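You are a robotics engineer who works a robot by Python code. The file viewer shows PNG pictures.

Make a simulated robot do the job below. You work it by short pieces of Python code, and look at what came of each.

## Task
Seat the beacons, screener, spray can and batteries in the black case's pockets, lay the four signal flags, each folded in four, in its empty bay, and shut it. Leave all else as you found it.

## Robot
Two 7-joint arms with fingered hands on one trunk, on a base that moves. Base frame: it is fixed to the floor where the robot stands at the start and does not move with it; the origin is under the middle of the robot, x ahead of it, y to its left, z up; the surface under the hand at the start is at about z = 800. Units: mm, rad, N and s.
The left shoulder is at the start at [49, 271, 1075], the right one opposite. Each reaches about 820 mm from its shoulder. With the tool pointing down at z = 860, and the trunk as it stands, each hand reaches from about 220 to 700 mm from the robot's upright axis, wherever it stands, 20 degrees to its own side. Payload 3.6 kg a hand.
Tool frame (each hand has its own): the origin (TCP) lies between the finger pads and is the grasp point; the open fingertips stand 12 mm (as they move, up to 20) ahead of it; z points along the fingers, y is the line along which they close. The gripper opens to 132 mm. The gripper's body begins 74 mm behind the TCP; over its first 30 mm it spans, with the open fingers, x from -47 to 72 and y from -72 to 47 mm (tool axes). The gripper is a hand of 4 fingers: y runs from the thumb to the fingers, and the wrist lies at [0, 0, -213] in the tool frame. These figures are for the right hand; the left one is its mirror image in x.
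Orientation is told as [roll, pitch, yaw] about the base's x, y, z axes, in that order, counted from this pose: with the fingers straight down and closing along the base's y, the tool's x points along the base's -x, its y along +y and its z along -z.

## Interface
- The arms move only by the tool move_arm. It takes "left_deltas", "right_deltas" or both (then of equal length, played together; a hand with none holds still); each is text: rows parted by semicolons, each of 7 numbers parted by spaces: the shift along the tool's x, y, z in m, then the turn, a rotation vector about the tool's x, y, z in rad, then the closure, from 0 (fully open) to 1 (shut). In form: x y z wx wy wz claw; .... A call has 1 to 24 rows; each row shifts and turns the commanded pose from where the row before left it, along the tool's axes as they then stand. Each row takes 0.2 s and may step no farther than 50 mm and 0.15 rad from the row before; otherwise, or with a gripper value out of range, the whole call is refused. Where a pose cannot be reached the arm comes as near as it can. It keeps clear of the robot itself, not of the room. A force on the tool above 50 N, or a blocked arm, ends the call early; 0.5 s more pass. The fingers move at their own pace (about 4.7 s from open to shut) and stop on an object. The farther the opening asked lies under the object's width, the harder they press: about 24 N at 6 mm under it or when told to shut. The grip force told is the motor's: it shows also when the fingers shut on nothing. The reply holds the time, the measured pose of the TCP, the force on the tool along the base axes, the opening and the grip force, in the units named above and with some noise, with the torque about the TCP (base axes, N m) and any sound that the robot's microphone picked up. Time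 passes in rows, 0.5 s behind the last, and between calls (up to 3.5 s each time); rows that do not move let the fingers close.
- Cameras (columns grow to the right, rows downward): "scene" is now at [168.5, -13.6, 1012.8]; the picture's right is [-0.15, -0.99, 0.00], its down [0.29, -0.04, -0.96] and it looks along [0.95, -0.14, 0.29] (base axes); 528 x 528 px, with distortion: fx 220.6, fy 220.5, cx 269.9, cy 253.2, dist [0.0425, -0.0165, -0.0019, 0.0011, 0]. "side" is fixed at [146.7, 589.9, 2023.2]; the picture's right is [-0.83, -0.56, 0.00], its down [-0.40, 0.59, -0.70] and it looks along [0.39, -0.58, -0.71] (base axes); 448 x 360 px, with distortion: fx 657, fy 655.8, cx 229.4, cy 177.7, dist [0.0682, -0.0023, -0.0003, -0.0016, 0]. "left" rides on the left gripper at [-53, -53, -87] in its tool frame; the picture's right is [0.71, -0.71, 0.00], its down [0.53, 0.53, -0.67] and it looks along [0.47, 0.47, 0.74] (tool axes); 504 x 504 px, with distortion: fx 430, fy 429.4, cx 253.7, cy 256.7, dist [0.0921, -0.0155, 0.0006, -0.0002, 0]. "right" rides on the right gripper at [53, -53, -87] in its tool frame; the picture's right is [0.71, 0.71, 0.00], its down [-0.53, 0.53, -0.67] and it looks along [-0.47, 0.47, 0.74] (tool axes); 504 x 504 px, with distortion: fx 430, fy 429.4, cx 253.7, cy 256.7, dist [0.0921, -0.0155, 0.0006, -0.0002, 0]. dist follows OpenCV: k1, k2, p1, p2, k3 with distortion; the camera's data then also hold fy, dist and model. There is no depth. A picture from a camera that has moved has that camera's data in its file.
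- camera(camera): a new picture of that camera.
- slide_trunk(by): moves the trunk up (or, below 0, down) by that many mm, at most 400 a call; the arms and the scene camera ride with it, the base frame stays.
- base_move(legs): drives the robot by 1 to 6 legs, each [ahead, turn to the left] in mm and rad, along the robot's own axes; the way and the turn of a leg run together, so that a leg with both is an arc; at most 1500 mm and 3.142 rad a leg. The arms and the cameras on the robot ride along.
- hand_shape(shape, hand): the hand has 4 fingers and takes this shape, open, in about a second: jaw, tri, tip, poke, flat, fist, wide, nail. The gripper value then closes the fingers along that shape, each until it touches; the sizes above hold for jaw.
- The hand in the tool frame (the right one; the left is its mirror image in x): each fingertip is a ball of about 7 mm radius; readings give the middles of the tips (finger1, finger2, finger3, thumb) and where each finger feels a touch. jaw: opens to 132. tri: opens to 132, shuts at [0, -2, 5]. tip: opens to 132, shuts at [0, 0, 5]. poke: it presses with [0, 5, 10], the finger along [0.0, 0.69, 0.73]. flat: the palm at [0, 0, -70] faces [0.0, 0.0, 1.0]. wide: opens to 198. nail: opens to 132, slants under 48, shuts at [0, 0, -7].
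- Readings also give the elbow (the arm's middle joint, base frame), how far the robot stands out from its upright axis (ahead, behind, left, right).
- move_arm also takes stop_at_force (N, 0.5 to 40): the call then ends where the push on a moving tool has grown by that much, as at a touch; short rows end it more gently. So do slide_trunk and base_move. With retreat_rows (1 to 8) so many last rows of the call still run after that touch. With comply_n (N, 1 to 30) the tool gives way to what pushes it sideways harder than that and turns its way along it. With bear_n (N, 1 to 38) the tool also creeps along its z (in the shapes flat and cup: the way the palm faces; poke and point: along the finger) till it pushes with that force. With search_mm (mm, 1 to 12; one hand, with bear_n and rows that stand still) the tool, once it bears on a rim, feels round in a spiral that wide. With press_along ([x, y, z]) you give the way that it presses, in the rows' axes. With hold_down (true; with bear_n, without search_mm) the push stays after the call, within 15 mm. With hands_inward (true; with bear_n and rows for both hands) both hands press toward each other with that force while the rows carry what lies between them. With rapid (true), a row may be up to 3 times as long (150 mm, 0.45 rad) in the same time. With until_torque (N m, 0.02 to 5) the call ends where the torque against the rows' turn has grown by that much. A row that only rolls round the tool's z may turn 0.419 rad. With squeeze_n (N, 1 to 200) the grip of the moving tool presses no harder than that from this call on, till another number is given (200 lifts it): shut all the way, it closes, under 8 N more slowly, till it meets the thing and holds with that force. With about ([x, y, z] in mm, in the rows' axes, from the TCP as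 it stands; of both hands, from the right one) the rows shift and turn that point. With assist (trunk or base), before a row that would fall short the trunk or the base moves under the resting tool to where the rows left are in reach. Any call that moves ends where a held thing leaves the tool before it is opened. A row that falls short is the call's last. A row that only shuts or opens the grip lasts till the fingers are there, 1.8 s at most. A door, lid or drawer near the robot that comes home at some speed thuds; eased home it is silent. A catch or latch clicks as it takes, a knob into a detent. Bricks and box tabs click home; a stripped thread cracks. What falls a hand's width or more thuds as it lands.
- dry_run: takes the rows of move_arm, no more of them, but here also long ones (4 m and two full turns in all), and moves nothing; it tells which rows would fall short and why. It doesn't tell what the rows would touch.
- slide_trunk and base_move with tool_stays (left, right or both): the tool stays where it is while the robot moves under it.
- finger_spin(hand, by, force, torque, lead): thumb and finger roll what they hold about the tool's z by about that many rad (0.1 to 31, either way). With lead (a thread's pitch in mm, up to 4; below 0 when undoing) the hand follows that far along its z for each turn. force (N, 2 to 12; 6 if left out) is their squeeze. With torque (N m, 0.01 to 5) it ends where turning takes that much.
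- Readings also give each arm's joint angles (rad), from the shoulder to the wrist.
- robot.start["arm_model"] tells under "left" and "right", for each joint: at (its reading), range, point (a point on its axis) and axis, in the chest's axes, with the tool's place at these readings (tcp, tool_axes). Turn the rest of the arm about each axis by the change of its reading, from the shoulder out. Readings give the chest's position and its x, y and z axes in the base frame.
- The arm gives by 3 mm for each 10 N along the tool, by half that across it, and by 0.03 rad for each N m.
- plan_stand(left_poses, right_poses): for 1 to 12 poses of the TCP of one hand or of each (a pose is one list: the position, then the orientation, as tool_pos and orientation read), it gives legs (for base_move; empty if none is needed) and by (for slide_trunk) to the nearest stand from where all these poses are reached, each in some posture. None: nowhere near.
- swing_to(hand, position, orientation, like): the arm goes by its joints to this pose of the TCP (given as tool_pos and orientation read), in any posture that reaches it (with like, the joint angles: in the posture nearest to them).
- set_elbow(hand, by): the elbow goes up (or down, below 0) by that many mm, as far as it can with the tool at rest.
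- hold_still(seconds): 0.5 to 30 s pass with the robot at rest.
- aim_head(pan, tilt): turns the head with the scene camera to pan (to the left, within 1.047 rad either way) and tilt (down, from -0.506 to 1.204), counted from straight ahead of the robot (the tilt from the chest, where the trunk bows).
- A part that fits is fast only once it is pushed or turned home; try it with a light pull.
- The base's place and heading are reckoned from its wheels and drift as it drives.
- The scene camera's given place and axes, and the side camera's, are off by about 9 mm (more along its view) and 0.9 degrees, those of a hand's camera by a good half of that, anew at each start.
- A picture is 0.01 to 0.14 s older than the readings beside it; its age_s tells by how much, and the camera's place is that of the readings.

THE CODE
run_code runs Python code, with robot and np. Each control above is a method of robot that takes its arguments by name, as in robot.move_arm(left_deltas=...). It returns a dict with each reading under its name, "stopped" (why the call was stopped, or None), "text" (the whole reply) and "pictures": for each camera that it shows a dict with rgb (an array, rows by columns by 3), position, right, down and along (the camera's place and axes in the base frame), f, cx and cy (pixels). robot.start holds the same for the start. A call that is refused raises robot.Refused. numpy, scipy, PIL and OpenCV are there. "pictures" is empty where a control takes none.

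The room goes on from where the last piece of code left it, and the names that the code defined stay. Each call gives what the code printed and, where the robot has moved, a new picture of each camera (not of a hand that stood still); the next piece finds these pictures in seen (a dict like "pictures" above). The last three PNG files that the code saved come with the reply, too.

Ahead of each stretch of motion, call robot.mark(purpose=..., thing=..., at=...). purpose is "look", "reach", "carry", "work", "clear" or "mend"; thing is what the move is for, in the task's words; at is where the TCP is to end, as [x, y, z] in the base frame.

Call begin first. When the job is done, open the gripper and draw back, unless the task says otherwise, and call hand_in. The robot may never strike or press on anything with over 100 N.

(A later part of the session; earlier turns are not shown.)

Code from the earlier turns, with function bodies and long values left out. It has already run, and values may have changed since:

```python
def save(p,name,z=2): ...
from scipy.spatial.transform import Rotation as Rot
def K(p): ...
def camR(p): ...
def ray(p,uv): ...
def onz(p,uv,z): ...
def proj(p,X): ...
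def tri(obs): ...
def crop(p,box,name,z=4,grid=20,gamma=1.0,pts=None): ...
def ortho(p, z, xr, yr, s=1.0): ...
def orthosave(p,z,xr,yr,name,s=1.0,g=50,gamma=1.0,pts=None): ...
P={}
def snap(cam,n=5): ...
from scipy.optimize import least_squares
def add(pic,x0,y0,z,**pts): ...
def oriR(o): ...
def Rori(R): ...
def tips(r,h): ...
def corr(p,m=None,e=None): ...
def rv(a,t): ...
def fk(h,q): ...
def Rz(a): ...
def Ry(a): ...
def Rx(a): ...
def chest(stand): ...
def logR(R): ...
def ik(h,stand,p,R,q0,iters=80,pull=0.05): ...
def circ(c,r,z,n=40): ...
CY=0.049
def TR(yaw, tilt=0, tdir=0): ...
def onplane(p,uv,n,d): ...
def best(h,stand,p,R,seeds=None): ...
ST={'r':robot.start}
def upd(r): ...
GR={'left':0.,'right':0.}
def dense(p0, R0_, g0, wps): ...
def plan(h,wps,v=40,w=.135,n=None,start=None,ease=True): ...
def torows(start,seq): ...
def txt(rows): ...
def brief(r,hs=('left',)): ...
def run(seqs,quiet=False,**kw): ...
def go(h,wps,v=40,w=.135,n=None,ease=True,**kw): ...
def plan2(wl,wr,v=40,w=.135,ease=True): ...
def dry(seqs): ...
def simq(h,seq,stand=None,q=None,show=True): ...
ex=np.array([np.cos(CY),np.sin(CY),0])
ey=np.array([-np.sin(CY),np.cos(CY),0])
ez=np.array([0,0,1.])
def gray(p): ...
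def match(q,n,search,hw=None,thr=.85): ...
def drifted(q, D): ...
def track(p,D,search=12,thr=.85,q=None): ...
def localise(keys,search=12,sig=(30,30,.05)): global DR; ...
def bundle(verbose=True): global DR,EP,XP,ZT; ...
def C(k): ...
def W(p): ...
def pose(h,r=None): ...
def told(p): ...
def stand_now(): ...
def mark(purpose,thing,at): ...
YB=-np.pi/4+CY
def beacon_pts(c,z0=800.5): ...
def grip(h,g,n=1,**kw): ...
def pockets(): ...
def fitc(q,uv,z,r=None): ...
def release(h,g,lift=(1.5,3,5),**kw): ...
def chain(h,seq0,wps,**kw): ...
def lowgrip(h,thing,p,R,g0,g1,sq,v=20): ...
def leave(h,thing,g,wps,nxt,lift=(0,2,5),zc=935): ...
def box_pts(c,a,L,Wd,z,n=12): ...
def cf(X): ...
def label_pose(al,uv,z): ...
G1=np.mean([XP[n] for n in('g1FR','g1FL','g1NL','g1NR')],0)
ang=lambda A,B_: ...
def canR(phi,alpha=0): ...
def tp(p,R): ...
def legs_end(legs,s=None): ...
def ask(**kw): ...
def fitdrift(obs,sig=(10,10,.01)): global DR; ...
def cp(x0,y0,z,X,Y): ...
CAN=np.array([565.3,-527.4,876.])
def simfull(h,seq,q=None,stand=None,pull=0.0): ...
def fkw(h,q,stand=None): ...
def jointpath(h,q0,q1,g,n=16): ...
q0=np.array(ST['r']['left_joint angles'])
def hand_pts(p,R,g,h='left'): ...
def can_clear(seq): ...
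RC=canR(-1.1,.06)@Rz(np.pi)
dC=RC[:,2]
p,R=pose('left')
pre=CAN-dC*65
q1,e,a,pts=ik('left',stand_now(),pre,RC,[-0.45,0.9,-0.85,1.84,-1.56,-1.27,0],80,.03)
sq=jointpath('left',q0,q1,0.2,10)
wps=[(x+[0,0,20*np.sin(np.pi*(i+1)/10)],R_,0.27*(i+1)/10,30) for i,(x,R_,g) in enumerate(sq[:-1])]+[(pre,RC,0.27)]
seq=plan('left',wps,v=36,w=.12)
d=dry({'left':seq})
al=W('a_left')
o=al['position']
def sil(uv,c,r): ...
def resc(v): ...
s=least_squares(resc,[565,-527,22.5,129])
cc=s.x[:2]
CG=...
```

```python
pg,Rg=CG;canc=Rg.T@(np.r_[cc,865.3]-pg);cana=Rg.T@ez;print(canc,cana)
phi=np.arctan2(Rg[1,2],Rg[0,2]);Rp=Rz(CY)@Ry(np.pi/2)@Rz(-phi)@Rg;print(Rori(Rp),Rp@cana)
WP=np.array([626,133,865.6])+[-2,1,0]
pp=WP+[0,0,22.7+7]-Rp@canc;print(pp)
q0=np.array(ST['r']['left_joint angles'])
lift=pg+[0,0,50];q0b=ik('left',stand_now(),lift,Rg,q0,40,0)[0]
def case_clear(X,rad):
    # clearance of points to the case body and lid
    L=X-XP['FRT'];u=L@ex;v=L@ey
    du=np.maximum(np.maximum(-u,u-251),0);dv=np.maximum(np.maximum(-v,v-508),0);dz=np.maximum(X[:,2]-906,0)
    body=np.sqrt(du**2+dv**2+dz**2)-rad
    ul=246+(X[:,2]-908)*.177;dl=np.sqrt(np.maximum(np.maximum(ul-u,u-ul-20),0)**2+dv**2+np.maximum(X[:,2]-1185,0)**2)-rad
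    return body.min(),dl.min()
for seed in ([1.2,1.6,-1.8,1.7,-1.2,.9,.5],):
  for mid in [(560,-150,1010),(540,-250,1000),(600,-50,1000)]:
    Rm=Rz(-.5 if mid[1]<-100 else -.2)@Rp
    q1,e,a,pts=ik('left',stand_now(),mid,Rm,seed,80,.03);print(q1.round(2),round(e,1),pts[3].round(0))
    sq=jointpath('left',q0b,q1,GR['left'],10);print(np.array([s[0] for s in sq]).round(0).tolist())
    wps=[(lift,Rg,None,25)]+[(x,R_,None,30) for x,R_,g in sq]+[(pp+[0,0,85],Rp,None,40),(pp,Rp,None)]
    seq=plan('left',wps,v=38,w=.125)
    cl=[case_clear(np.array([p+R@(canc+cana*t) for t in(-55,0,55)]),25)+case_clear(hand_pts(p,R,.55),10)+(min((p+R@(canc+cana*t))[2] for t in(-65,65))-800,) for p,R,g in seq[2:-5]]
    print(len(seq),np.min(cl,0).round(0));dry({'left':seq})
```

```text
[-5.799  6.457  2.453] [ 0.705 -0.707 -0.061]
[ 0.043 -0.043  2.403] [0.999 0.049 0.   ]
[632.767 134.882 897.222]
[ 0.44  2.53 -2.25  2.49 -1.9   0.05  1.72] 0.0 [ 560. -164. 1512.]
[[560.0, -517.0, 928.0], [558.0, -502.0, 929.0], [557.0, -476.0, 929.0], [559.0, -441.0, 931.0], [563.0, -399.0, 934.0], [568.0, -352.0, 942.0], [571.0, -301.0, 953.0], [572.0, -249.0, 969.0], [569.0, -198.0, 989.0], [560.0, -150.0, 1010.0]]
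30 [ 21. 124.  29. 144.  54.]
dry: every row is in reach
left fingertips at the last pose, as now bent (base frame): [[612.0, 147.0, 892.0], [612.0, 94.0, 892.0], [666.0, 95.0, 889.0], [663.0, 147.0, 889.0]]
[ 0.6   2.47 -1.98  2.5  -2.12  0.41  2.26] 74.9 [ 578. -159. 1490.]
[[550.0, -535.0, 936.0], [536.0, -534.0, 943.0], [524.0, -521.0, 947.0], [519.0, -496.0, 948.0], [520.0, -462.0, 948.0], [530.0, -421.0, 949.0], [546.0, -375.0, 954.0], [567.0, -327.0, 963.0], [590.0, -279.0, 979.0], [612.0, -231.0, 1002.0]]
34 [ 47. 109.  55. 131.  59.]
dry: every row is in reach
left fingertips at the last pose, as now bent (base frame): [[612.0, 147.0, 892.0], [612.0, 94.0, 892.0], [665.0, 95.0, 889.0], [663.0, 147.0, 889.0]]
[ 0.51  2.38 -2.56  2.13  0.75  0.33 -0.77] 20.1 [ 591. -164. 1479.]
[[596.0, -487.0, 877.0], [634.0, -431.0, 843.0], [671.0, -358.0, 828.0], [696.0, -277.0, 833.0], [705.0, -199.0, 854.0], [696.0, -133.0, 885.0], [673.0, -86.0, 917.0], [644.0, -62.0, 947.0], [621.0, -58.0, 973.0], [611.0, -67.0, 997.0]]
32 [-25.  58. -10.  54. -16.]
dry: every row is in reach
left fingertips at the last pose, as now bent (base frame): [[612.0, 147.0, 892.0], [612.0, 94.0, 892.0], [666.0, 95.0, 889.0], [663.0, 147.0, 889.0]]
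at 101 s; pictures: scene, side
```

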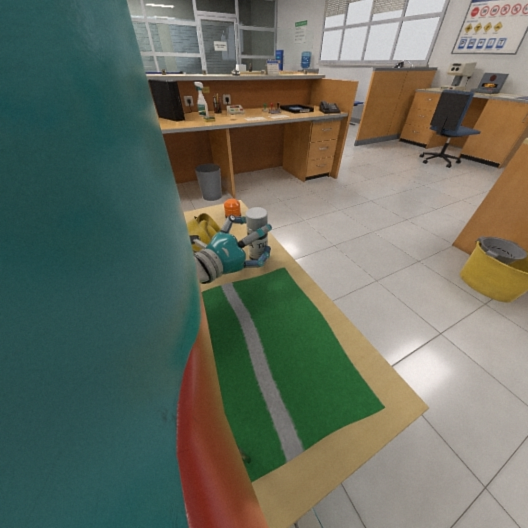

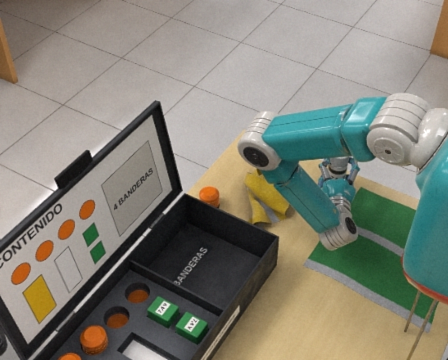

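```python
def slerp(A,B_,f): return A@Rot.from_rotvec(logR(A.T@B_)*f).as_matrix()
c,Rc=chest(stand_now());SH=c+Rc@np.array([19,283,1])
cands=[]
for m1,f1,m2,f2 in [((640,-400,975),.3,(665,-150,1000),.75),((660,-380,985),.35,(680,-130,1000),.8),((620,-420,970),.25,(660,-170,995),.6)]:
    wps=[(lift,Rg,None,25),(m1,slerp(Rg,Rp,f1),None,100),(m2,slerp(Rg,Rp,f2),None,100),(pp+[0,0,85],Rp,None,40),(pp,Rp,None)]
    seq=plan('left',wps,v=38,w=.12)
    cl=[case_clear(np.array([p+R@(canc+cana*t) for t in(-55,0,55)]),25)+case_clear(hand_pts(p,R,.55),10)+case_clear(np.array([p-213*R[:,2],p-140*R[:,2]]),55)+(np.linalg.norm(p-213*R[:,2]-SH),) for p,R,g in seq[2:-5]]
    Q,E,PT=simfull('left',seq,pull=.02)
    print(len(seq),np.min(cl,0).round(0),'err',E.max().round(1),'travel',np.abs(np.diff(Q,axis=0)).sum(0).round(1),'maxstep',np.abs(np.diff(Q,axis=0)).max().round(2),Q[-1].round(2),'elbow',PT[:,3,0].max().round(0),PT[:,3,2].min().round(0));dry({'left':seq});cands.append(seq)
```

```text
24 [ 22.  93.  49. 115.  78. 141. 247.] err 0.0 travel [0.9 1.8 1.2 1.9 1.4 1.  2.5] maxstep 0.17 [-0.69  1.41 -1.92  1.29 -1.75 -1.01  2.35] elbow 674.0 1131.0
dry: every row is in reach
left fingertips at the last pose, as now bent (base frame): [[612.0, 147.0, 893.0], [612.0, 94.0, 893.0], [665.0, 95.0, 889.0], [663.0, 147.0, 889.0]]
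24 [ 25.  79.  54. 101.  78. 134. 254.] err 0.0 travel [0.9 1.9 1.2 1.8 1.4 1.1 2.5] maxstep 0.18 [-0.69  1.41 -1.92  1.29 -1.75 -1.01  2.35] elbow 674.0 1132.0
dry: every row is in reach
left fingertips at the last pose, as now bent (base frame): [[612.0, 147.0, 892.0], [612.0, 94.0, 892.0], [666.0, 95.0, 889.0], [663.0, 147.0, 889.0]]
23 [ 11.  98.  44. 119.  81. 149. 251.] err 0.0 travel [0.9 1.5 1.2 1.9 1.2 0.6 2.5] maxstep 0.17 [-0.69  1.41 -1.92  1.29 -1.75 -1.01  2.35] elbow 673.0 1132.0
dry: every row is in reach
left fingertips at the last pose, as now bent (base frame): [[612.0, 147.0, 892.0], [612.0, 94.0, 892.0], [665.0, 95.0, 889.0], [663.0, 147.0, 889.0]]
at 101 s; pictures: scene, side
```

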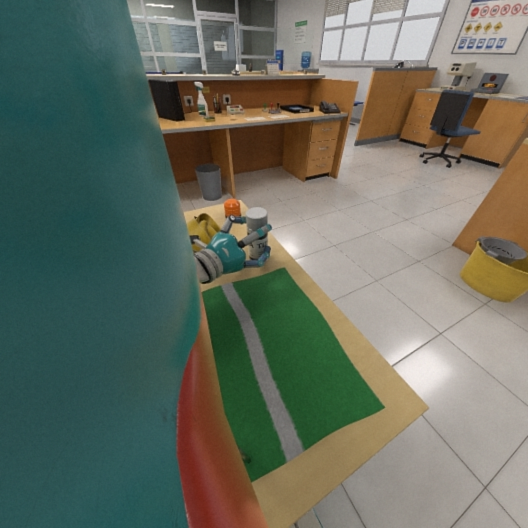

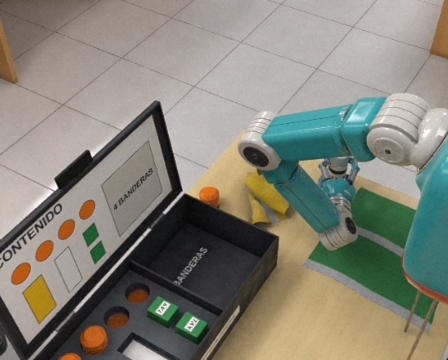

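```python
ph=pp+[0,0,42]
wps=[(lift+[0,0,10],Rg,None,30),((650,-390,990),slerp(Rg,Rp,.33),None,100),((672,-140,1005),slerp(Rg,Rp,.78),None,100),(pp+[0,0,90],Rp,None,40),(ph,Rp,None)]
seq=plan('left',wps,v=38,w=.12);d=dry({'left':seq})
if 'every row' in d['text']:
    mark('carry','spray can',pp-[0,0,18])
    r=run({'left':seq});print(r['left_fingertips'],r['left_elbow'])
    for k in('left','side'):P['a_'+k]=snap(k,4)
    p,R=pose('left')
    crop(P['a_left'],(0,0,504,504),'a.png',z=3,gamma=.6,pts=proj(W('a_left'),np.r_[box_pts((626,132.7),CY,131,48,865.6),box_pts(G1,CY,51,39,889.5,3),box_pts(G1-70.5*ex,CY,51,39,889.5,3)]))
    crop(P['a_side'],(40,220,280,360),'b.png',z=5,gamma=.7)
```

```text
dry: every row is in reach
left fingertips at the last pose, as now bent (base frame): [[612.0, 147.0, 934.0], [612.0, 94.0, 934.0], [666.0, 95.0, 931.0], [663.0, 147.0, 931.0]]
left pos [638.6, 121.7, 936.4] ori [0.042, -0.04, 2.367] F [-0.2, -0.1, -1.8] w 60.9 gf 15.9 q [-0.62, 1.475, -2.101, 1.386, -1.695, -1.122, 2.293]
   left_touch : [[-34.6, 2.8, 4.0], [-3.0, 36.2, 4.4], [35.1, -0.9, 3.8], [2.4, -33.4, 4.8]]
   left joints allow a turn about the tool's z of : [5.236, -0.698]
[[-37.5, -0.2, 5.0], [0.6, 37.6, 4.5], [37.1, -0.4, 5.7], [0.7, -36.5, 5.4]] [649.0, -140.0, 1273.0]
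at 106 s; pictures: scene, left, side, a.png, b.png
```

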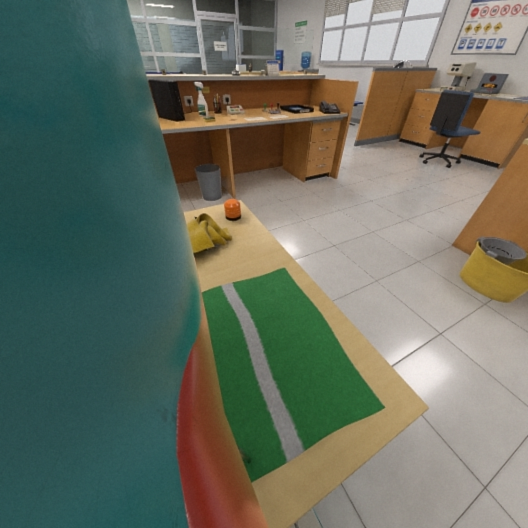

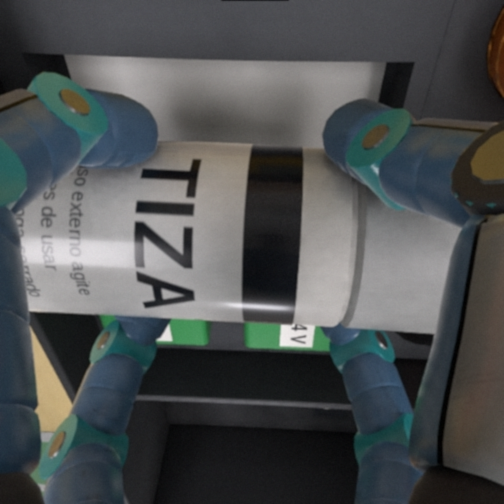

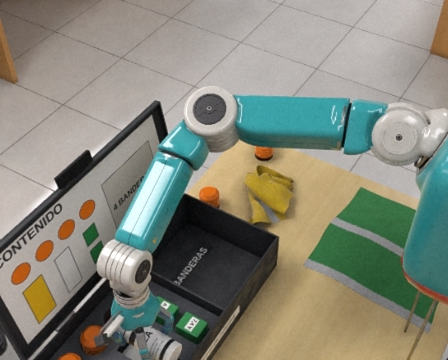

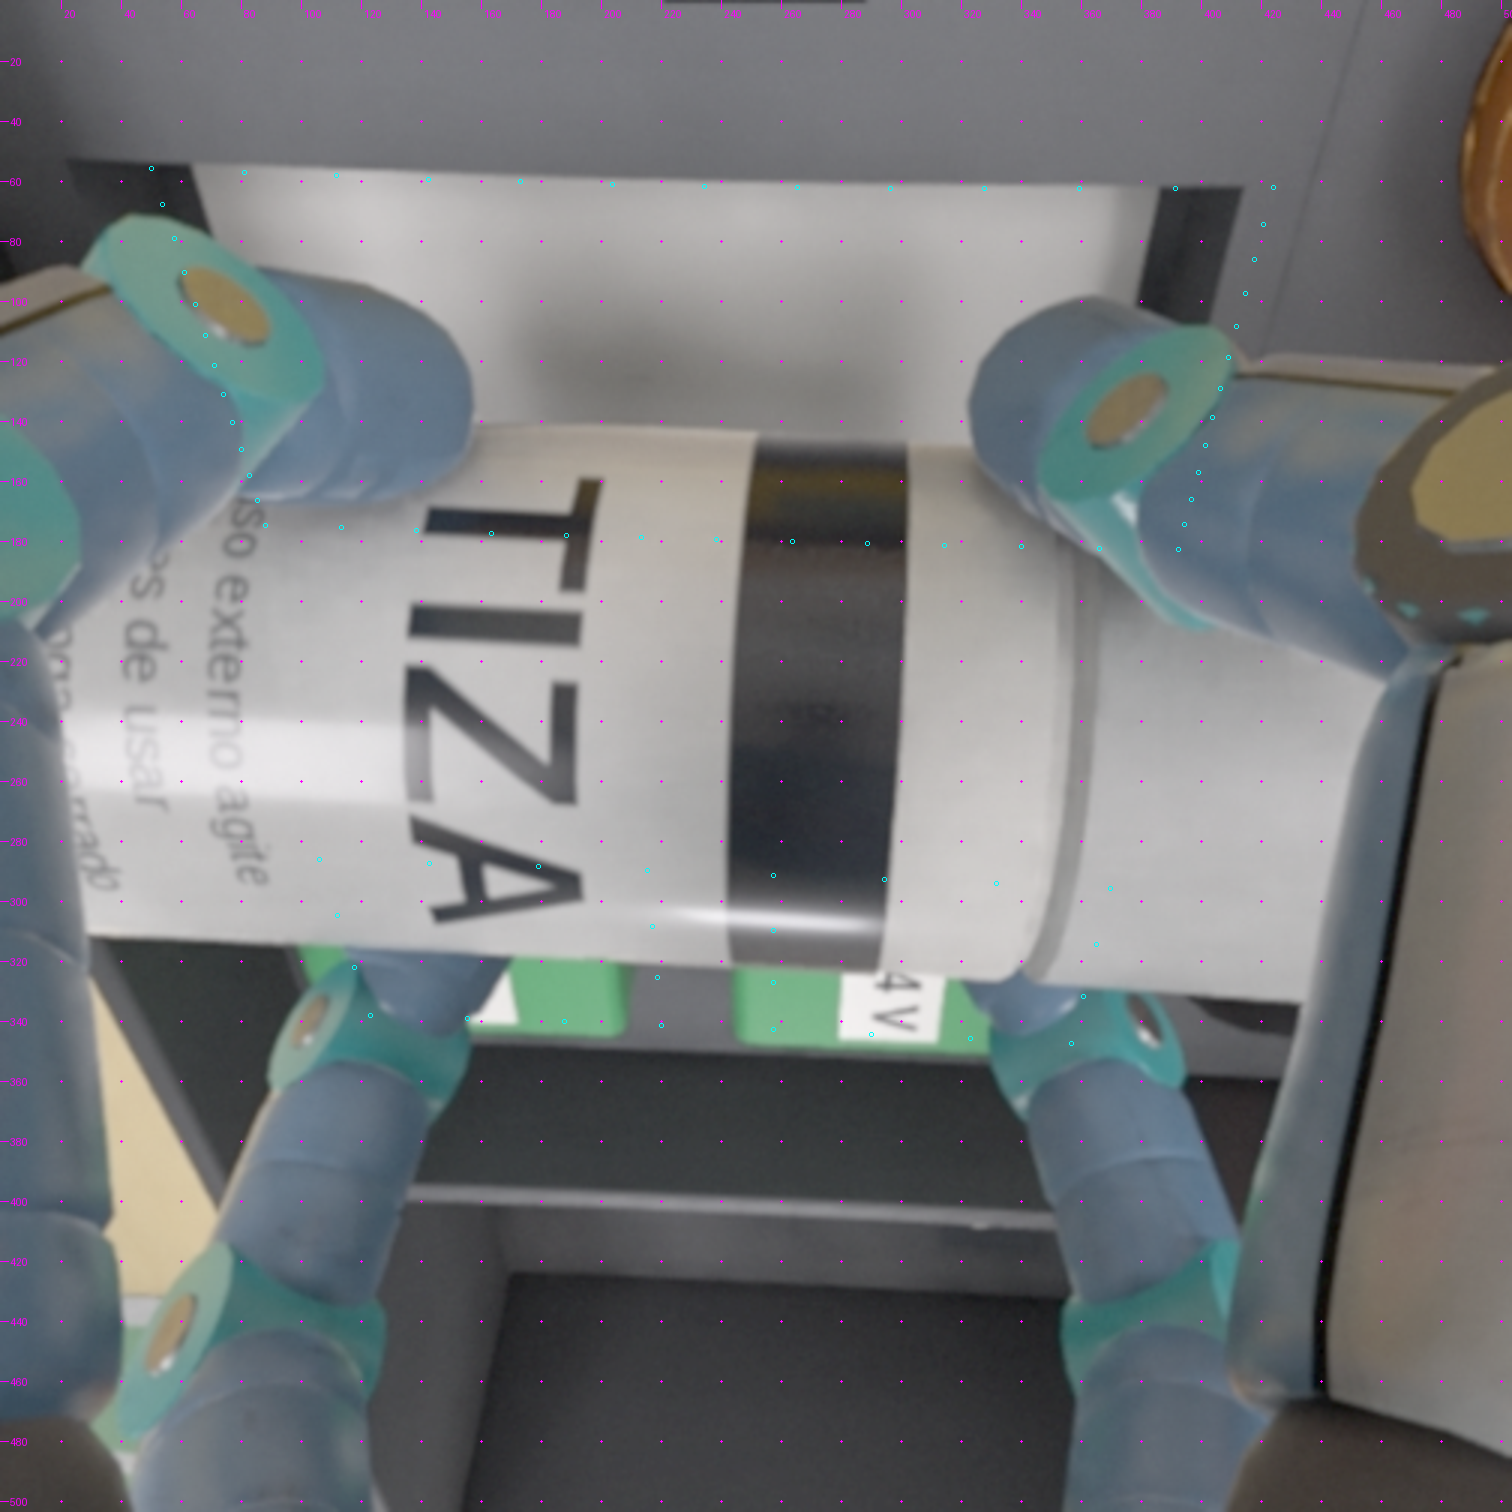

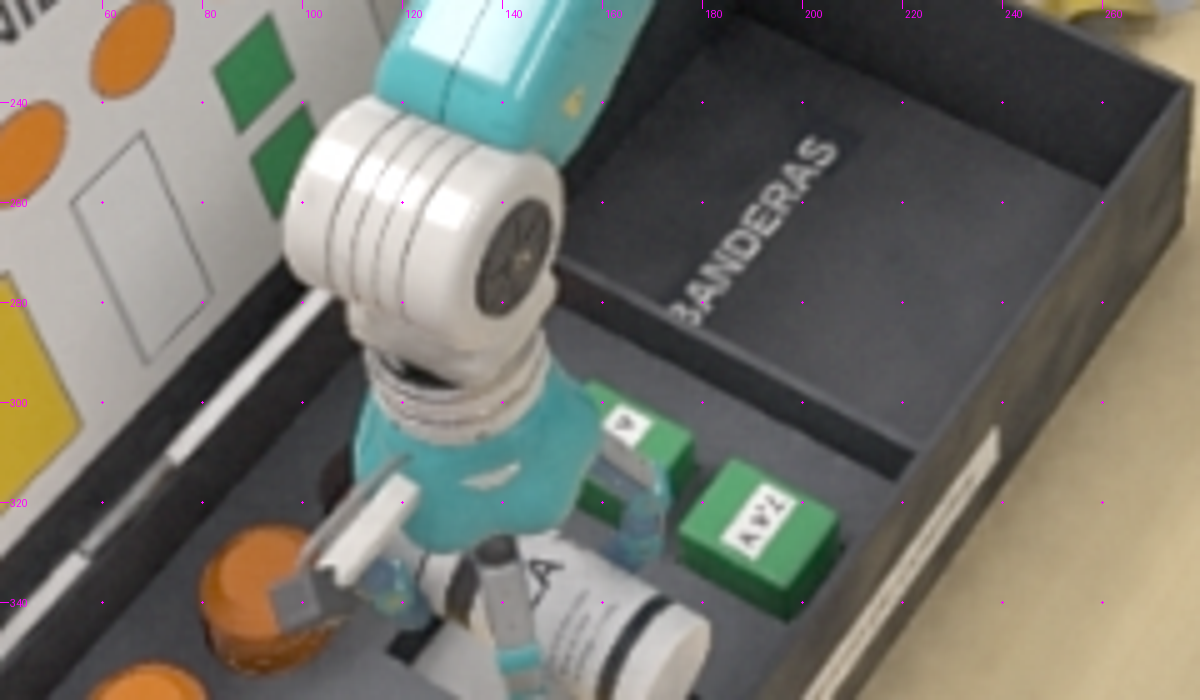

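```python
al=W('a_left');p,R=pose('left')
for z in(865.6,868,870):
    print(z,cf(onz(al,[(21.5,52),(414,62),(403,107),(220,60)],z)).tolist(),'floor',cf(onz(al,[(63,54.5),(386,61.5)],z-22)).tolist(),'bat',cf(onz(al,[(208.5,345),(244.5,348)],z+23.5)).tolist())
print('model: bat edge rel. to pocket left edge',(G1-XP['wFL'])@ey-19.5,' gap centre rel. far end',(G1-XP['wFL'])@ex-35.25)
print('can centre',cf(p+R@canc),(p+R@canc)[2],'axis',R@cana)
# can axis from silhouette
o=al['position']
def cres(v):
    c=p+ex*0+ey*v[0]+ez*v[1];a=ex+ey*v[2]+ez*v[3];a/=np.linalg.norm(a)
    d=ray(al,[(165,140.3),(250,142.8),(315,147.5),(40,311.5),(170,318.5),(270,323),(425,333.5)]);n=np.cross(d,a);n/=np.linalg.norm(n,axis=1,keepdims=True)
    return np.r_[np.abs(n@(c-o))-22.8,v[0]/.7,v[2]/.01]
s=least_squares(cres,[0,-2,0,0]);print(s.x,s.fun.round(2))
```

```text
865.6 [[-82.14, 22.15], [55.16, 21.45], [55.24, 5.86], [-12.11, 21.82]] floor [[-78.2, 14.88], [50.77, 14.58]] bat [[-23.44, -114.53], [-4.33, -115.9]]
868 [[-80.79, 22.92], [54.47, 22.23], [54.55, 6.87], [-11.8, 22.59]] floor [[-77.06, 15.65], [50.22, 15.35]] bat [[-22.88, -111.24], [-4.1, -112.58]]
870 [[-79.66, 23.56], [53.89, 22.88], [53.97, 7.71], [-11.54, 23.24]] floor [[-76.11, 16.29], [49.76, 16.0]] bat [[-22.41, -108.5], [-3.91, -109.82]]
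model: bat edge rel. to pocket left edge -131.3655356062163  gap centre rel. far end -65.4192429008146
can centre [[-8.8  -0.41]] 934.4536029190742 axis [0.999 0.044 0.003]
[ 0.583  0.425 -0.     0.022] [ 0.87  1.05  0.4   0.31  0.49  0.21  0.37  0.83 -0.04]
at 106 s; pictures: none, as the robot has not moved
```

```python
t=p-4.0*ex-0.1*ey
r=go('left',[((t[0],t[1],905),None,None,0)],v=14,quiet=True)
r=go('left',[((t[0],t[1],878),None,None)],v=4,ease=False,stop_at_force=3)
p,R=pose('left');print(p,r['left_wrist_torque'])
for k in('left','side'):P['a_'+k]=snap(k,4)
crop(P['a_left'],(0,0,504,340),'a.png',z=3,gamma=.6)
crop(P['a_side'],(60,280,240,360),'b.png',z=7,gamma=.7)
```

```text
STOPPED: stopped in row 8 (left hand): the force on the tool changed by as much as was asked; the commanded pose now lies on the row's line, as far along as the tool got
left pos [634.3, 121.6, 882.2] ori [0.042, -0.04, 2.367] F [-0.2, -0.2, -1.9] w 60.9 gf 16.2 q [-0.56, 1.354, -2.11, 1.283, -1.632, -1.061, 2.311]
   left_touch : [[-33.6, 3.7, 3.8], [-3.0, 34.2, 5.1], [34.7, -2.1, 4.2], [3.2, -32.9, 4.2]]
   left joints allow a turn about the tool's z of : [5.236, -0.524]
   stopped in row 8 (left hand) : the force on the tool changed by as much as was asked; the commanded pose now lies on the row's line, as far along as the tool got
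  off target left [-0.3  0.1  4.2]
[628.569 135.396 882.2  ] [0.02, -0.04, -0.01]
at 110 s; pictures: scene, left, side, a.png, b.png
```

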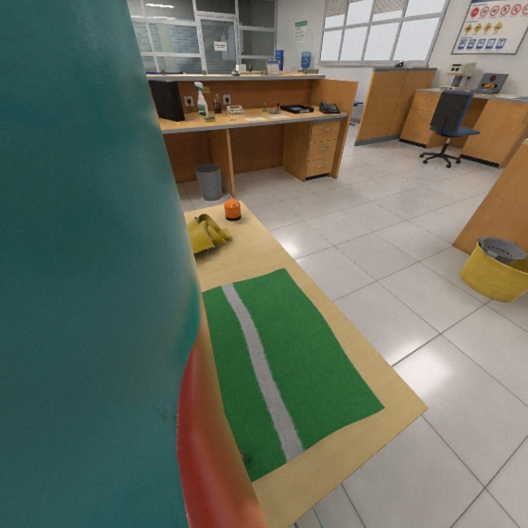

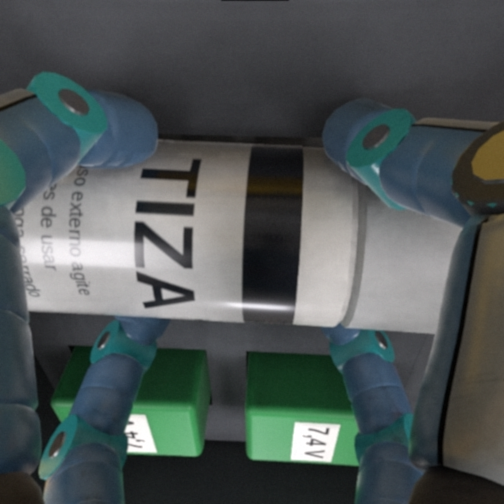

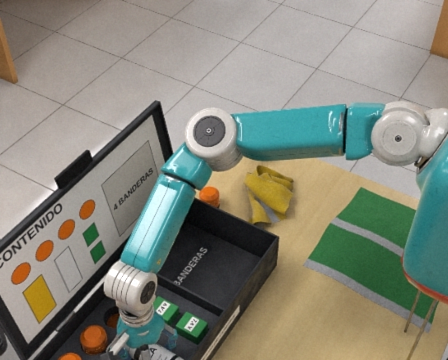

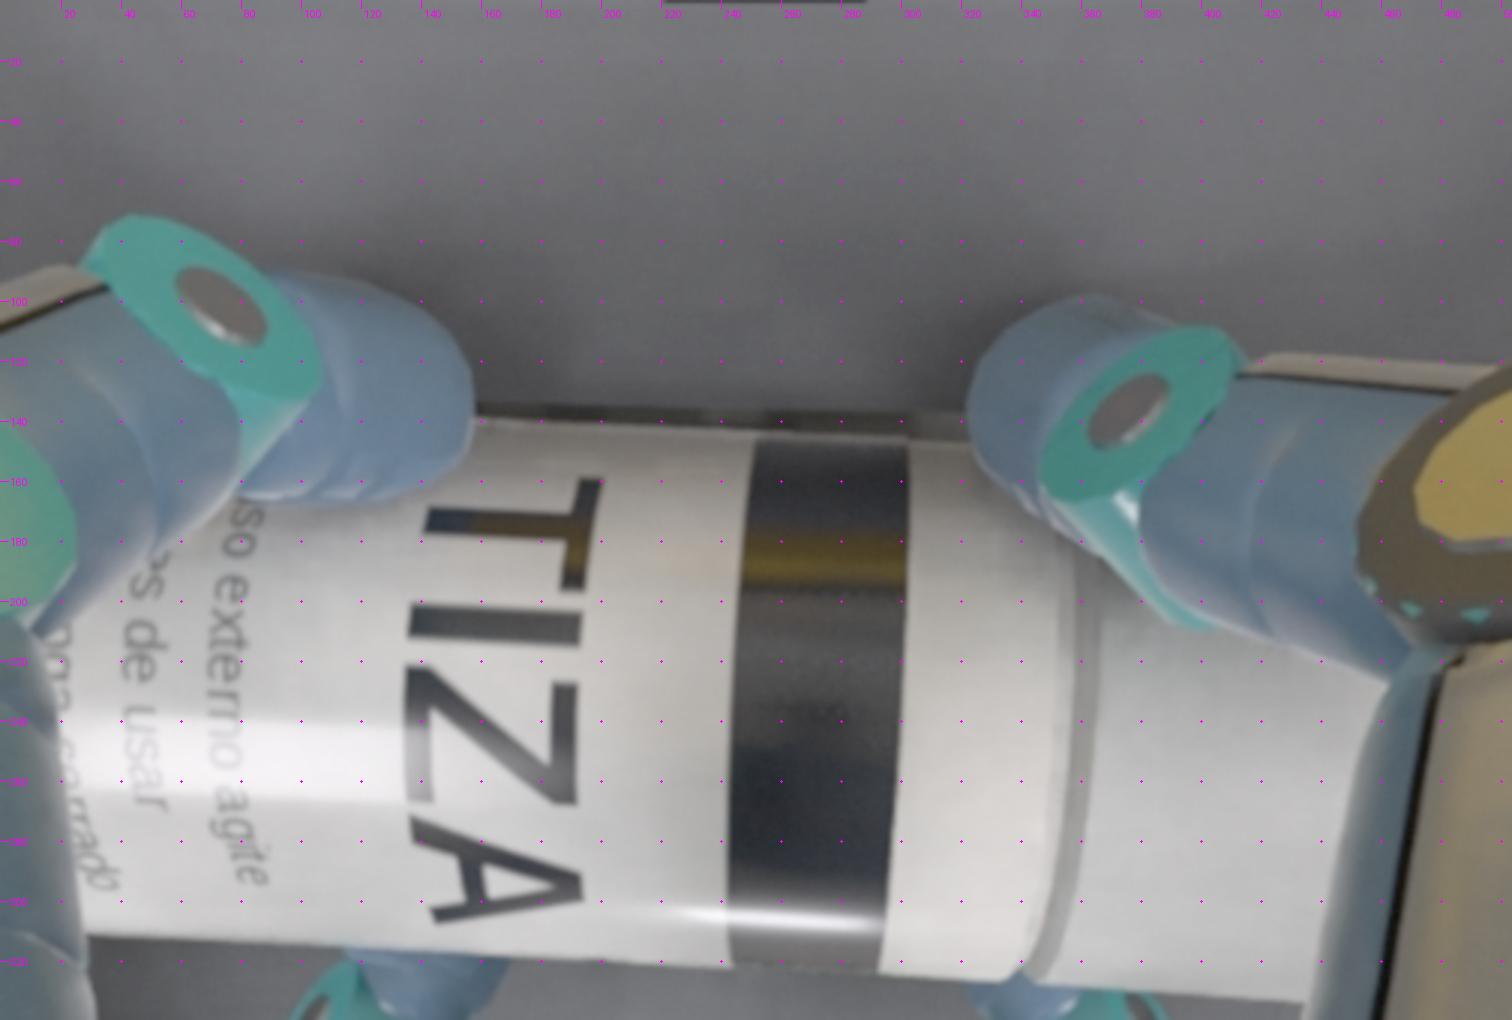

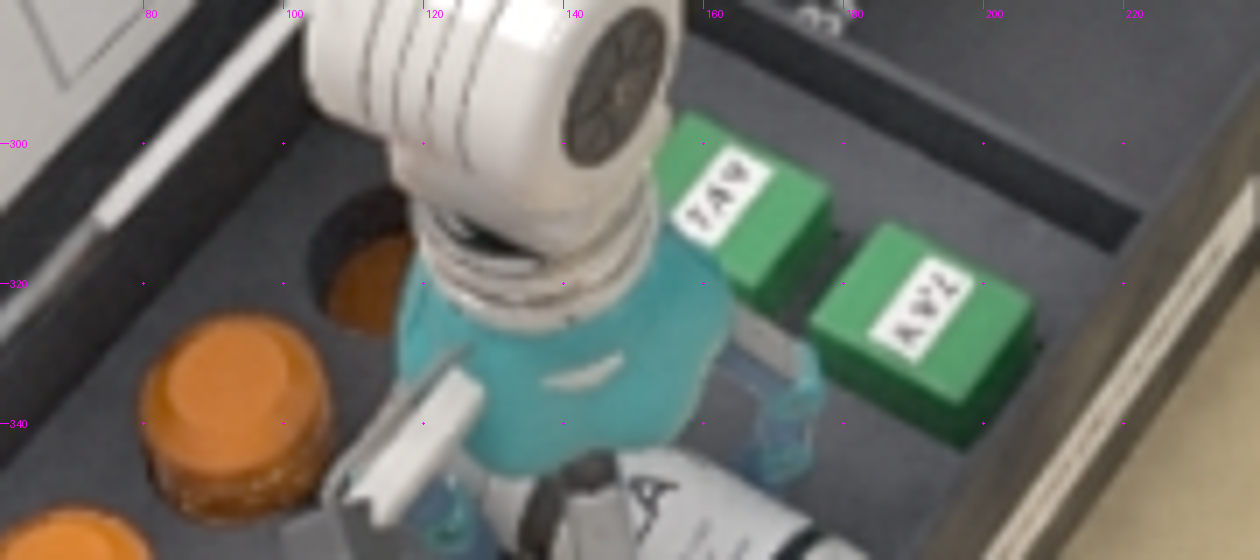

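```python
p,R=pose('left');BC=np.array([790,-297.]);BF=np.array([776,-528.])
wps=[((p[0],p[1],945),None,0.42,15),((660,-20,985),TR(1.5),0.38,80),((735,-270,990),TR(-.3),0.38,60),((BC[0],BC[1],945),TR(YB),0.38,25),((BC[0],BC[1],890),None,0.38)]
seq=chain('left',release('left',0.43,(0,0,2,5)),wps,w=.145)
Q,E,PT=simfull('left',seq,pull=.02)
print(len(seq),'err',E.max().round(1),'travel',np.abs(np.diff(Q,axis=0)).sum(0).round(1),'maxstep',np.abs(np.diff(Q,axis=0)).max().round(2),Q[-1].round(2),PT[-1,3].round(0));dry({'left':seq})
print(np.min([case_clear(hand_pts(p_,R_,g_),10)+case_clear(np.array([p_-213*R_[:,2],p_-140*R_[:,2],p_-95*R_[:,2]]),52) for p_,R_,g_ in seq[8:]],0).round(0))
```

```text
30 err 47.4 travel [1.1 1.2 1.8 1.3 1.2 0.9 2. ] maxstep 0.26 [-1.14  2.11 -0.36  1.57 -2.85 -0.42  0.82] [ 657. -288. 1395.]
dry: left hand would fall short: row 23, 24 (row 23: joint 1, 5 at its end (1 is at the shoulder); short by 24.0 mm and 0.052 rad; another posture of the arm reaches the last pose; with assist the robot looks for a place from which the rows are in reach)
left fingertips at the last pose, as now bent (base frame): [[811.0, -341.0, 885.0], [811.0, -288.0, 884.0], [757.0, -289.0, 885.0], [760.0, -342.0, 885.0]]
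[25. 14. 57. 31.]
at 110 s; pictures: scene, side
```

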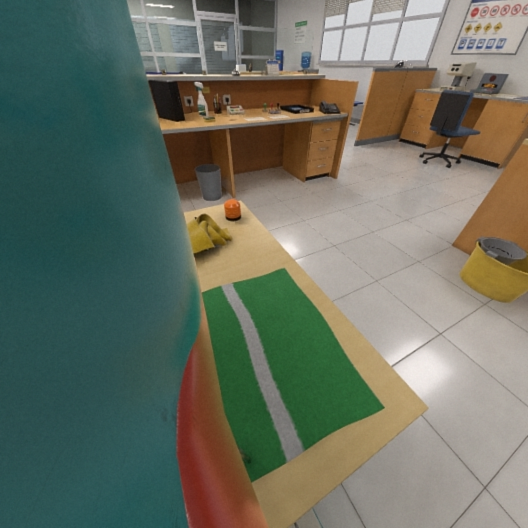

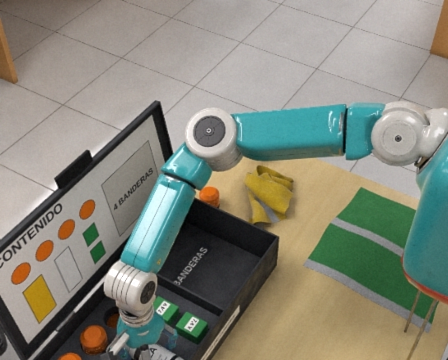

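```python
q0=np.array(ST['r']['left_joint angles']);p,R=pose('left');up=np.r_[p[:2],965]
q0b=ik('left',stand_now(),up,R,q0,60,0)[0];print(q0b.round(2))
def armclear(seq,Q=None):
    return np.min([case_clear(hand_pts(p_,R_,g_),10)+case_clear(np.array([p_-213*R_[:,2],p_-140*R_[:,2],p_-95*R_[:,2]]),52) for p_,R_,g_ in seq],0).round(0)
for tgt in [(BC[0]-20,BC[1]-15,980),(BF[0],BF[1],940)]:
  for seed in ([1.0,1.6,-1.6,1.5,-1.2,.9,0],[0,1.7,-.6,1.5,-1.2,.9,0],[-.5,1.7,0,1.5,-1.2,.9,0]):
    for yaw in(YB,YB+np.pi/2):
        q1,e,a,pts=ik('left',stand_now(),tgt,TR(yaw),seed,80,.0)
        sq=jointpath('left',q0b,q1,0.38,10)
        print(np.round(tgt),round(yaw,2),q1.round(2),round(e,1),pts[3].round(0),armclear(sq),[tuple(int(v) for v in s[0]) for s in sq[1:-1:2]])
```

```text
[-0.62  1.51 -2.16  1.42 -1.69 -1.18  2.27]
[ 770. -312.  980.] -0.74 [ 0.79  2.17 -1.9   1.8  -0.99  0.58 -1.45] 0.0 [ 639. -199. 1425.] [-10. -10.  22. -25.] [(722, 55, 907), (788, -38, 888), (818, -135, 898), (810, -228, 929)]
[ 770. -312.  980.] 0.83 [ 0.81  2.17 -1.92  1.8  -1.    0.58  0.12] 0.0 [ 639. -198. 1425.] [-10. -10.  22. -25.] [(722, 55, 907), (789, -39, 888), (818, -135, 898), (810, -228, 929)]
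[ 770. -312.  980.] -0.74 [-0.14  2.18 -1.19  1.8  -0.45  0.43 -1.82] 0.0 [ 638. -256. 1444.] [-10. -10.  45. -29.] [(730, 84, 928), (800, 15, 917), (829, -74, 919), (818, -186, 936)]
[ 770. -312.  980.] 0.83 [-0.21  2.18 -1.13  1.79 -0.39  0.42 -0.29] 0.0 [ 638. -261. 1445.] [-10. -10.  50. -31.] [(732, 87, 931), (803, 20, 922), (832, -68, 924), (821, -182, 939)]
[ 770. -312.  980.] -0.74 [-1.14  1.28  0.68  1.75 -1.62  1.2  -1.19] 0.0 [ 627.  -84. 1299.] [-10.  27. -52.  43.] [(621, 69, 840), (634, -40, 770), (671, -163, 772), (723, -262, 847)]
[ 770. -312.  980.] 0.83 [-1.14  1.28  0.68  1.75 -1.62  1.2   0.38] 0.0 [ 627.  -84. 1299.] [-10.  -0. -52.  43.] [(621, 69, 840), (634, -40, 770), (671, -163, 772), (723, -262, 847)]
[ 776. -528.  940.] -0.74 [ 0.86  1.66 -1.58  1.37 -1.19  0.88 -1.08] 0.0 [ 674. -321. 1327.] [-10. -10. -52. -30.] [(710, 39, 855), (776, -96, 795), (811, -251, 790), (810, -402, 840)]
[ 776. -528.  940.] 0.83 [ 0.94  1.66 -1.68  1.37 -1.16  0.86  0.48] 0.0 [ 673. -325. 1332.] [-10. -10. -52. -32.] [(711, 38, 855), (778, -97, 796), (813, -251, 792), (811, -402, 841)]
[ 776. -528.  940.] -0.74 [ 0.19  1.54 -0.62  1.35 -1.49  1.14 -1.01] 0.0 [ 678. -283. 1272.] [-10. -10. -52. -11.] [(691, 40, 840), (747, -100, 770), (783, -261, 765), (792, -413, 825)]
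[ 776. -528.  940.] 0.83 [ 0.24  1.57 -0.7   1.35 -1.46  1.11  0.56] 0.0 [ 678. -287. 1279.] [-10. -10. -52. -14.] [(694, 41, 842), (751, -98, 774), (787, -258, 769), (795, -411, 827)]
[ 776. -528.  940.] -0.74 [ 0.09  1.46 -0.41  1.34 -1.6   1.23 -1.01] 0.0 [ 676. -274. 1249.] [-10. -10. -52.  -1.] [(682, 38, 831), (733, -108, 756), (770, -273, 754), (784, -423, 820)]
[ 776. -528.  940.] 0.83 [ 0.13  1.5  -0.49  1.35 -1.56  1.19  0.57] 0.0 [ 677. -278. 1259.] [-10. -10. -52.  -5.] [(686, 39, 835), (739, -104, 762), (776, -268, 758), (787, -418, 822)]
at 110 s; pictures: none, as the robot has not moved
```

```python
def dry_ok(seqs,n=24):
    N=len(next(iter(seqs.values())));idx=np.unique(np.linspace(0,N-1,min(N,n)).round().astype(int))
    return robot.dry_run(**{h+'_deltas':txt(torows(pose(h),[s[i] for i in idx])) for h,s in seqs.items()})['text'].split('\n')[0]
out=[]
for mx,my in [(600,-120),(640,-120),(640,-200),(600,-220),(680,-160)]:
  for tilt in(0,.25,.5):
    for td in ([0] if tilt==0 else [0,.9]):
      wps=[((p[0],p[1],945),None,0.42,15),((mx,my,985),TR(.9,tilt,td),0.38,90),((740,-310,985),TR(-.4),0.38,60),((BC[0],BC[1],935),TR(YB),0.38,25),((BC[0],BC[1],843),None,0.38)]
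      seq=chain('left',release('left',0.43,(0,0,2,5)),wps,w=.145)
      Q,E,PT=simfull('left',seq,pull=.01)
      print(mx,my,tilt,td,len(seq),'err',E.max().round(0),'trav',np.abs(np.diff(Q,axis=0)).sum().round(1),'step',np.abs(np.diff(Q,axis=0)).max().round(2),Q[-1].round(2),armclear(seq[8:]),dry_ok({'left':seq})[:75])
```

```text
600 -120 0 0 31 err 229.0 trav 12.2 step 0.35 [-1.14  2.09 -0.01  1.56 -2.85 -0.33  0.71] [22. 22. 29. 28.] left hand would fall short: row 22, 23, 24 (row 22: joint 1, 5 at its end (
600 -120 0.25 0 31 err 242.0 trav 15.3 step 0.44 [-1.14  2.1   0.02  1.56 -2.85 -0.31  0.68] [22. 22. 29. 28.] every row is in reach
600 -120 0.25 0.9 31 err 0.0 trav 14.4 step 0.3 [ 0.32  1.74 -1.71  1.46 -0.51  0.33 -1.85] [22. 22. 29. 28.] every row is in reach
600 -120 0.5 0 32 err 15.0 trav 16.3 step 0.41 [ 0.44  1.74 -1.86  1.46 -0.42  0.32 -1.92] [22. 22. 29. 28.] every row is in reach
600 -120 0.5 0.9 32 err 25.0 trav 14.9 step 0.41 [-0.17  1.73 -1.12  1.45 -0.8   0.4  -1.63] [22. 22. 29. 28.] every row is in reach
640 -120 0 0 31 err 228.0 trav 11.0 step 0.35 [-1.14  2.09 -0.01  1.56 -2.85 -0.33  0.71] [22. 22. 29. 28.] left hand would fall short: row 22, 23, 24 (row 22: joint 1, 5 at its end (
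640 -120 0.25 0 31 err 242.0 trav 14.3 step 0.35 [-1.14  2.1   0.02  1.56 -2.85 -0.31  0.68] [22. 22. 29. 28.] every row is in reach
640 -120 0.25 0.9 31 err 0.0 trav 14.6 step 0.29 [ 0.38  1.74 -1.79  1.46 -0.47  0.33 -1.89] [22. 22. 29. 28.] every row is in reach
640 -120 0.5 0 32 err 241.0 trav 16.6 step 0.62 [-1.14  2.06  0.04  1.57 -2.85 -0.29  0.78] [22. 22. 29. 28.] every row is in reach
640 -120 0.5 0.9 32 err 0.0 trav 14.8 step 0.43 [-0.1   1.73 -1.21  1.45 -0.76  0.39 -1.66] [22. 22. 29. 28.] every row is in reach
640 -200 0 0 31 err 244.0 trav 11.6 step 0.35 [-1.14  2.1   0.02  1.56 -2.85 -0.32  0.69] [22. 22. 29. 28.] left hand would fall short: row 22, 23, 24 (row 22: joint 1, 5 at its end (
640 -200 0.25 0 31 err 0.0 trav 15.4 step 0.35 [ 0.42  1.74 -1.84  1.46 -0.44  0.32 -1.91] [22. 22. 29. 28.] every row is in reach
640 -200 0.25 0.9 31 err 0.0 trav 15.3 step 0.36 [ 0.25  1.75 -1.63  1.46 -0.55  0.34 -1.82] [22. 22. 29. 28.] every row is in reach
640 -200 0.5 0 32 err 22.0 trav 15.3 step 0.28 [ 0.35  1.74 -1.75  1.46 -0.49  0.33 -1.87] [22. 22. 29. 28.] every row is in reach
640 -200 0.5 0.9 32 err 0.0 trav 17.1 step 0.5 [-0.34  1.71 -0.9   1.45 -0.91  0.43 -1.55] [22. 22. 29. 28.] every row is in reach
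600 -220 0 0 31 err 248.0 trav 14.7 step 0.35 [-1.14  2.08  0.04  1.55 -2.85 -0.34  0.74] [22. 22. 29. 28.] every row is in reach
600 -220 0.25 0 31 err 29.0 trav 15.0 step 0.27 [ 0.33  1.74 -1.73  1.46 -0.5   0.33 -1.86] [22. 22. 29. 28.] left hand would fall short: row 13 (row 13: joint 2, 4 at its end (1 is at 
600 -220 0.25 0.9 31 err 6.0 trav 15.4 step 0.38 [ 0.09  1.74 -1.44  1.46 -0.65  0.36 -1.74] [22. 22. 29. 28.] every row is in reach
600 -220 0.5 0 32 err 82.0 trav 15.0 step 0.3 [ 0.25  1.75 -1.63  1.46 -0.55  0.34 -1.82] [22. 22. 29. 28.] left hand would fall short: row 12, 13, 14 (row 12: joint 3, 4 at its end (
600 -220 0.5 0.9 32 err 31.0 trav 17.9 step 0.5 [-0.42  1.69 -0.79  1.44 -0.97  0.46 -1.51] [22. 22. 29. 28.] left hand would fall short: row 12, 13 (row 12: joint 1, 4 at its end (1 is
680 -160 0 0 31 err 239.0 trav 10.4 step 0.35 [-1.14  2.08  0.02  1.55 -2.85 -0.34  0.74] [22. 22. 29. 28.] left hand would fall short: row 22, 23, 24 (row 22: joint 1, 5 at its end (
680 -160 0.25 0 31 err 236.0 trav 14.0 step 0.35 [-1.14  2.1   0.01  1.57 -2.85 -0.31  0.68] [22. 22. 29. 28.] every row is in reach
680 -160 0.25 0.9 31 err 0.0 trav 14.9 step 0.31 [ 0.38  1.74 -1.79  1.46 -0.47  0.33 -1.89] [22. 22. 29. 28.] every row is in reach
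680 -160 0.5 0 32 err 0.0 trav 15.8 step 0.53 [ 0.44  1.74 -1.87  1.46 -0.42  0.32 -1.93] [22. 22. 29. 28.] every row is in reach
680 -160 0.5 0.9 32 err 0.0 trav 15.8 step 0.5 [-0.12  1.73 -1.18  1.45 -0.77  0.39 -1.65] [22. 22. 29. 28.] every row is in reach
at 110 s; pictures: scene, side
```

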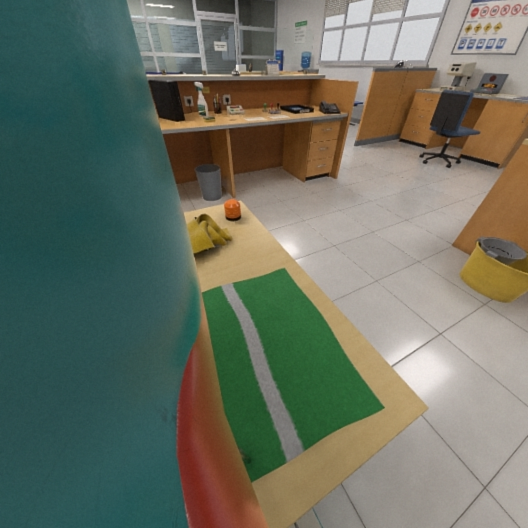

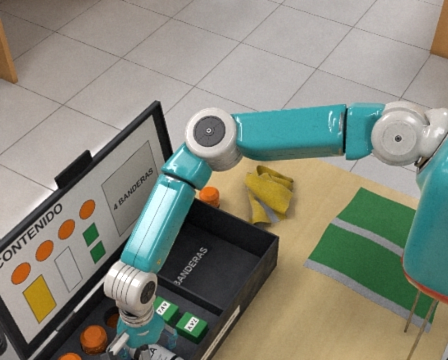

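```python
YC=YB+np.pi/2
wps=[((p[0],p[1],945),None,0.42,15),((640,-120,985),TR(1.6,.3,.9),0.38,90),((725,-315,985),TR(1.05),0.38,60),((BC[0],BC[1],935),TR(YC),0.38,25),((BC[0],BC[1],890),None,0.38)]
seq=chain('left',release('left',0.43,(0,0,2,5)),wps,v=34,w=.11)
full=seq+[(np.r_[BC,843],TR(YC),.38)]
Q,E,PT=simfull('left',full,pull=.01);print(len(seq),E.max(),Q[-1].round(2),armclear(seq[8:]));t_=dry_ok({'left':full});print(t_)
if 'every row' in t_:
    k=next(i for i,s in enumerate(seq) if s[0][2]>930)+1
    mark('clear','spray can',seq[k-1][0]);r=run({'left':seq[:k]},quiet=True)
    mark('reach','beacon',seq[-1][0]);r=run({'left':seq[k:]});print(r['left_elbow'])
    for k in('left','side'):P['a_'+k]=snap(k,3)
    crop(P['a_left'],(0,0,504,504),'a.png',z=2,pts=proj(W('a_left'),beacon_pts(BC)))
    crop(P['a_side'],(60,280,240,360),'b.png',z=7,gamma=.7,pts=proj(W('a_side'),np.array([WP+[2,-1,0]+ex*s_*64.7+ey*22.7*np.cos(t)+ez*(22.7*np.sin(t)+.6) for s_ in(-1,1) for t in np.linspace(0,np.pi,12)])))
```

```text
25 0.014783387431096338 [ 0.12  1.74 -1.47  1.46 -0.63  0.36 -0.18] [25. 22. 57. 31.]
every row is in reach
left pos [782.0, -315.3, 889.9] ori [0.0, 0.001, 0.8] F [-0.4, -0.1, -0.2] w 80.5 gf 0.1 q [0.005, 1.888, -1.332, 1.581, -0.635, 0.389, -0.166]
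   left joints allow a turn about the tool's z of : [2.793, -3.142]
[665.1, -254.0, 1362.0]
at 118 s; pictures: scene, left, side, a.png, b.png
```

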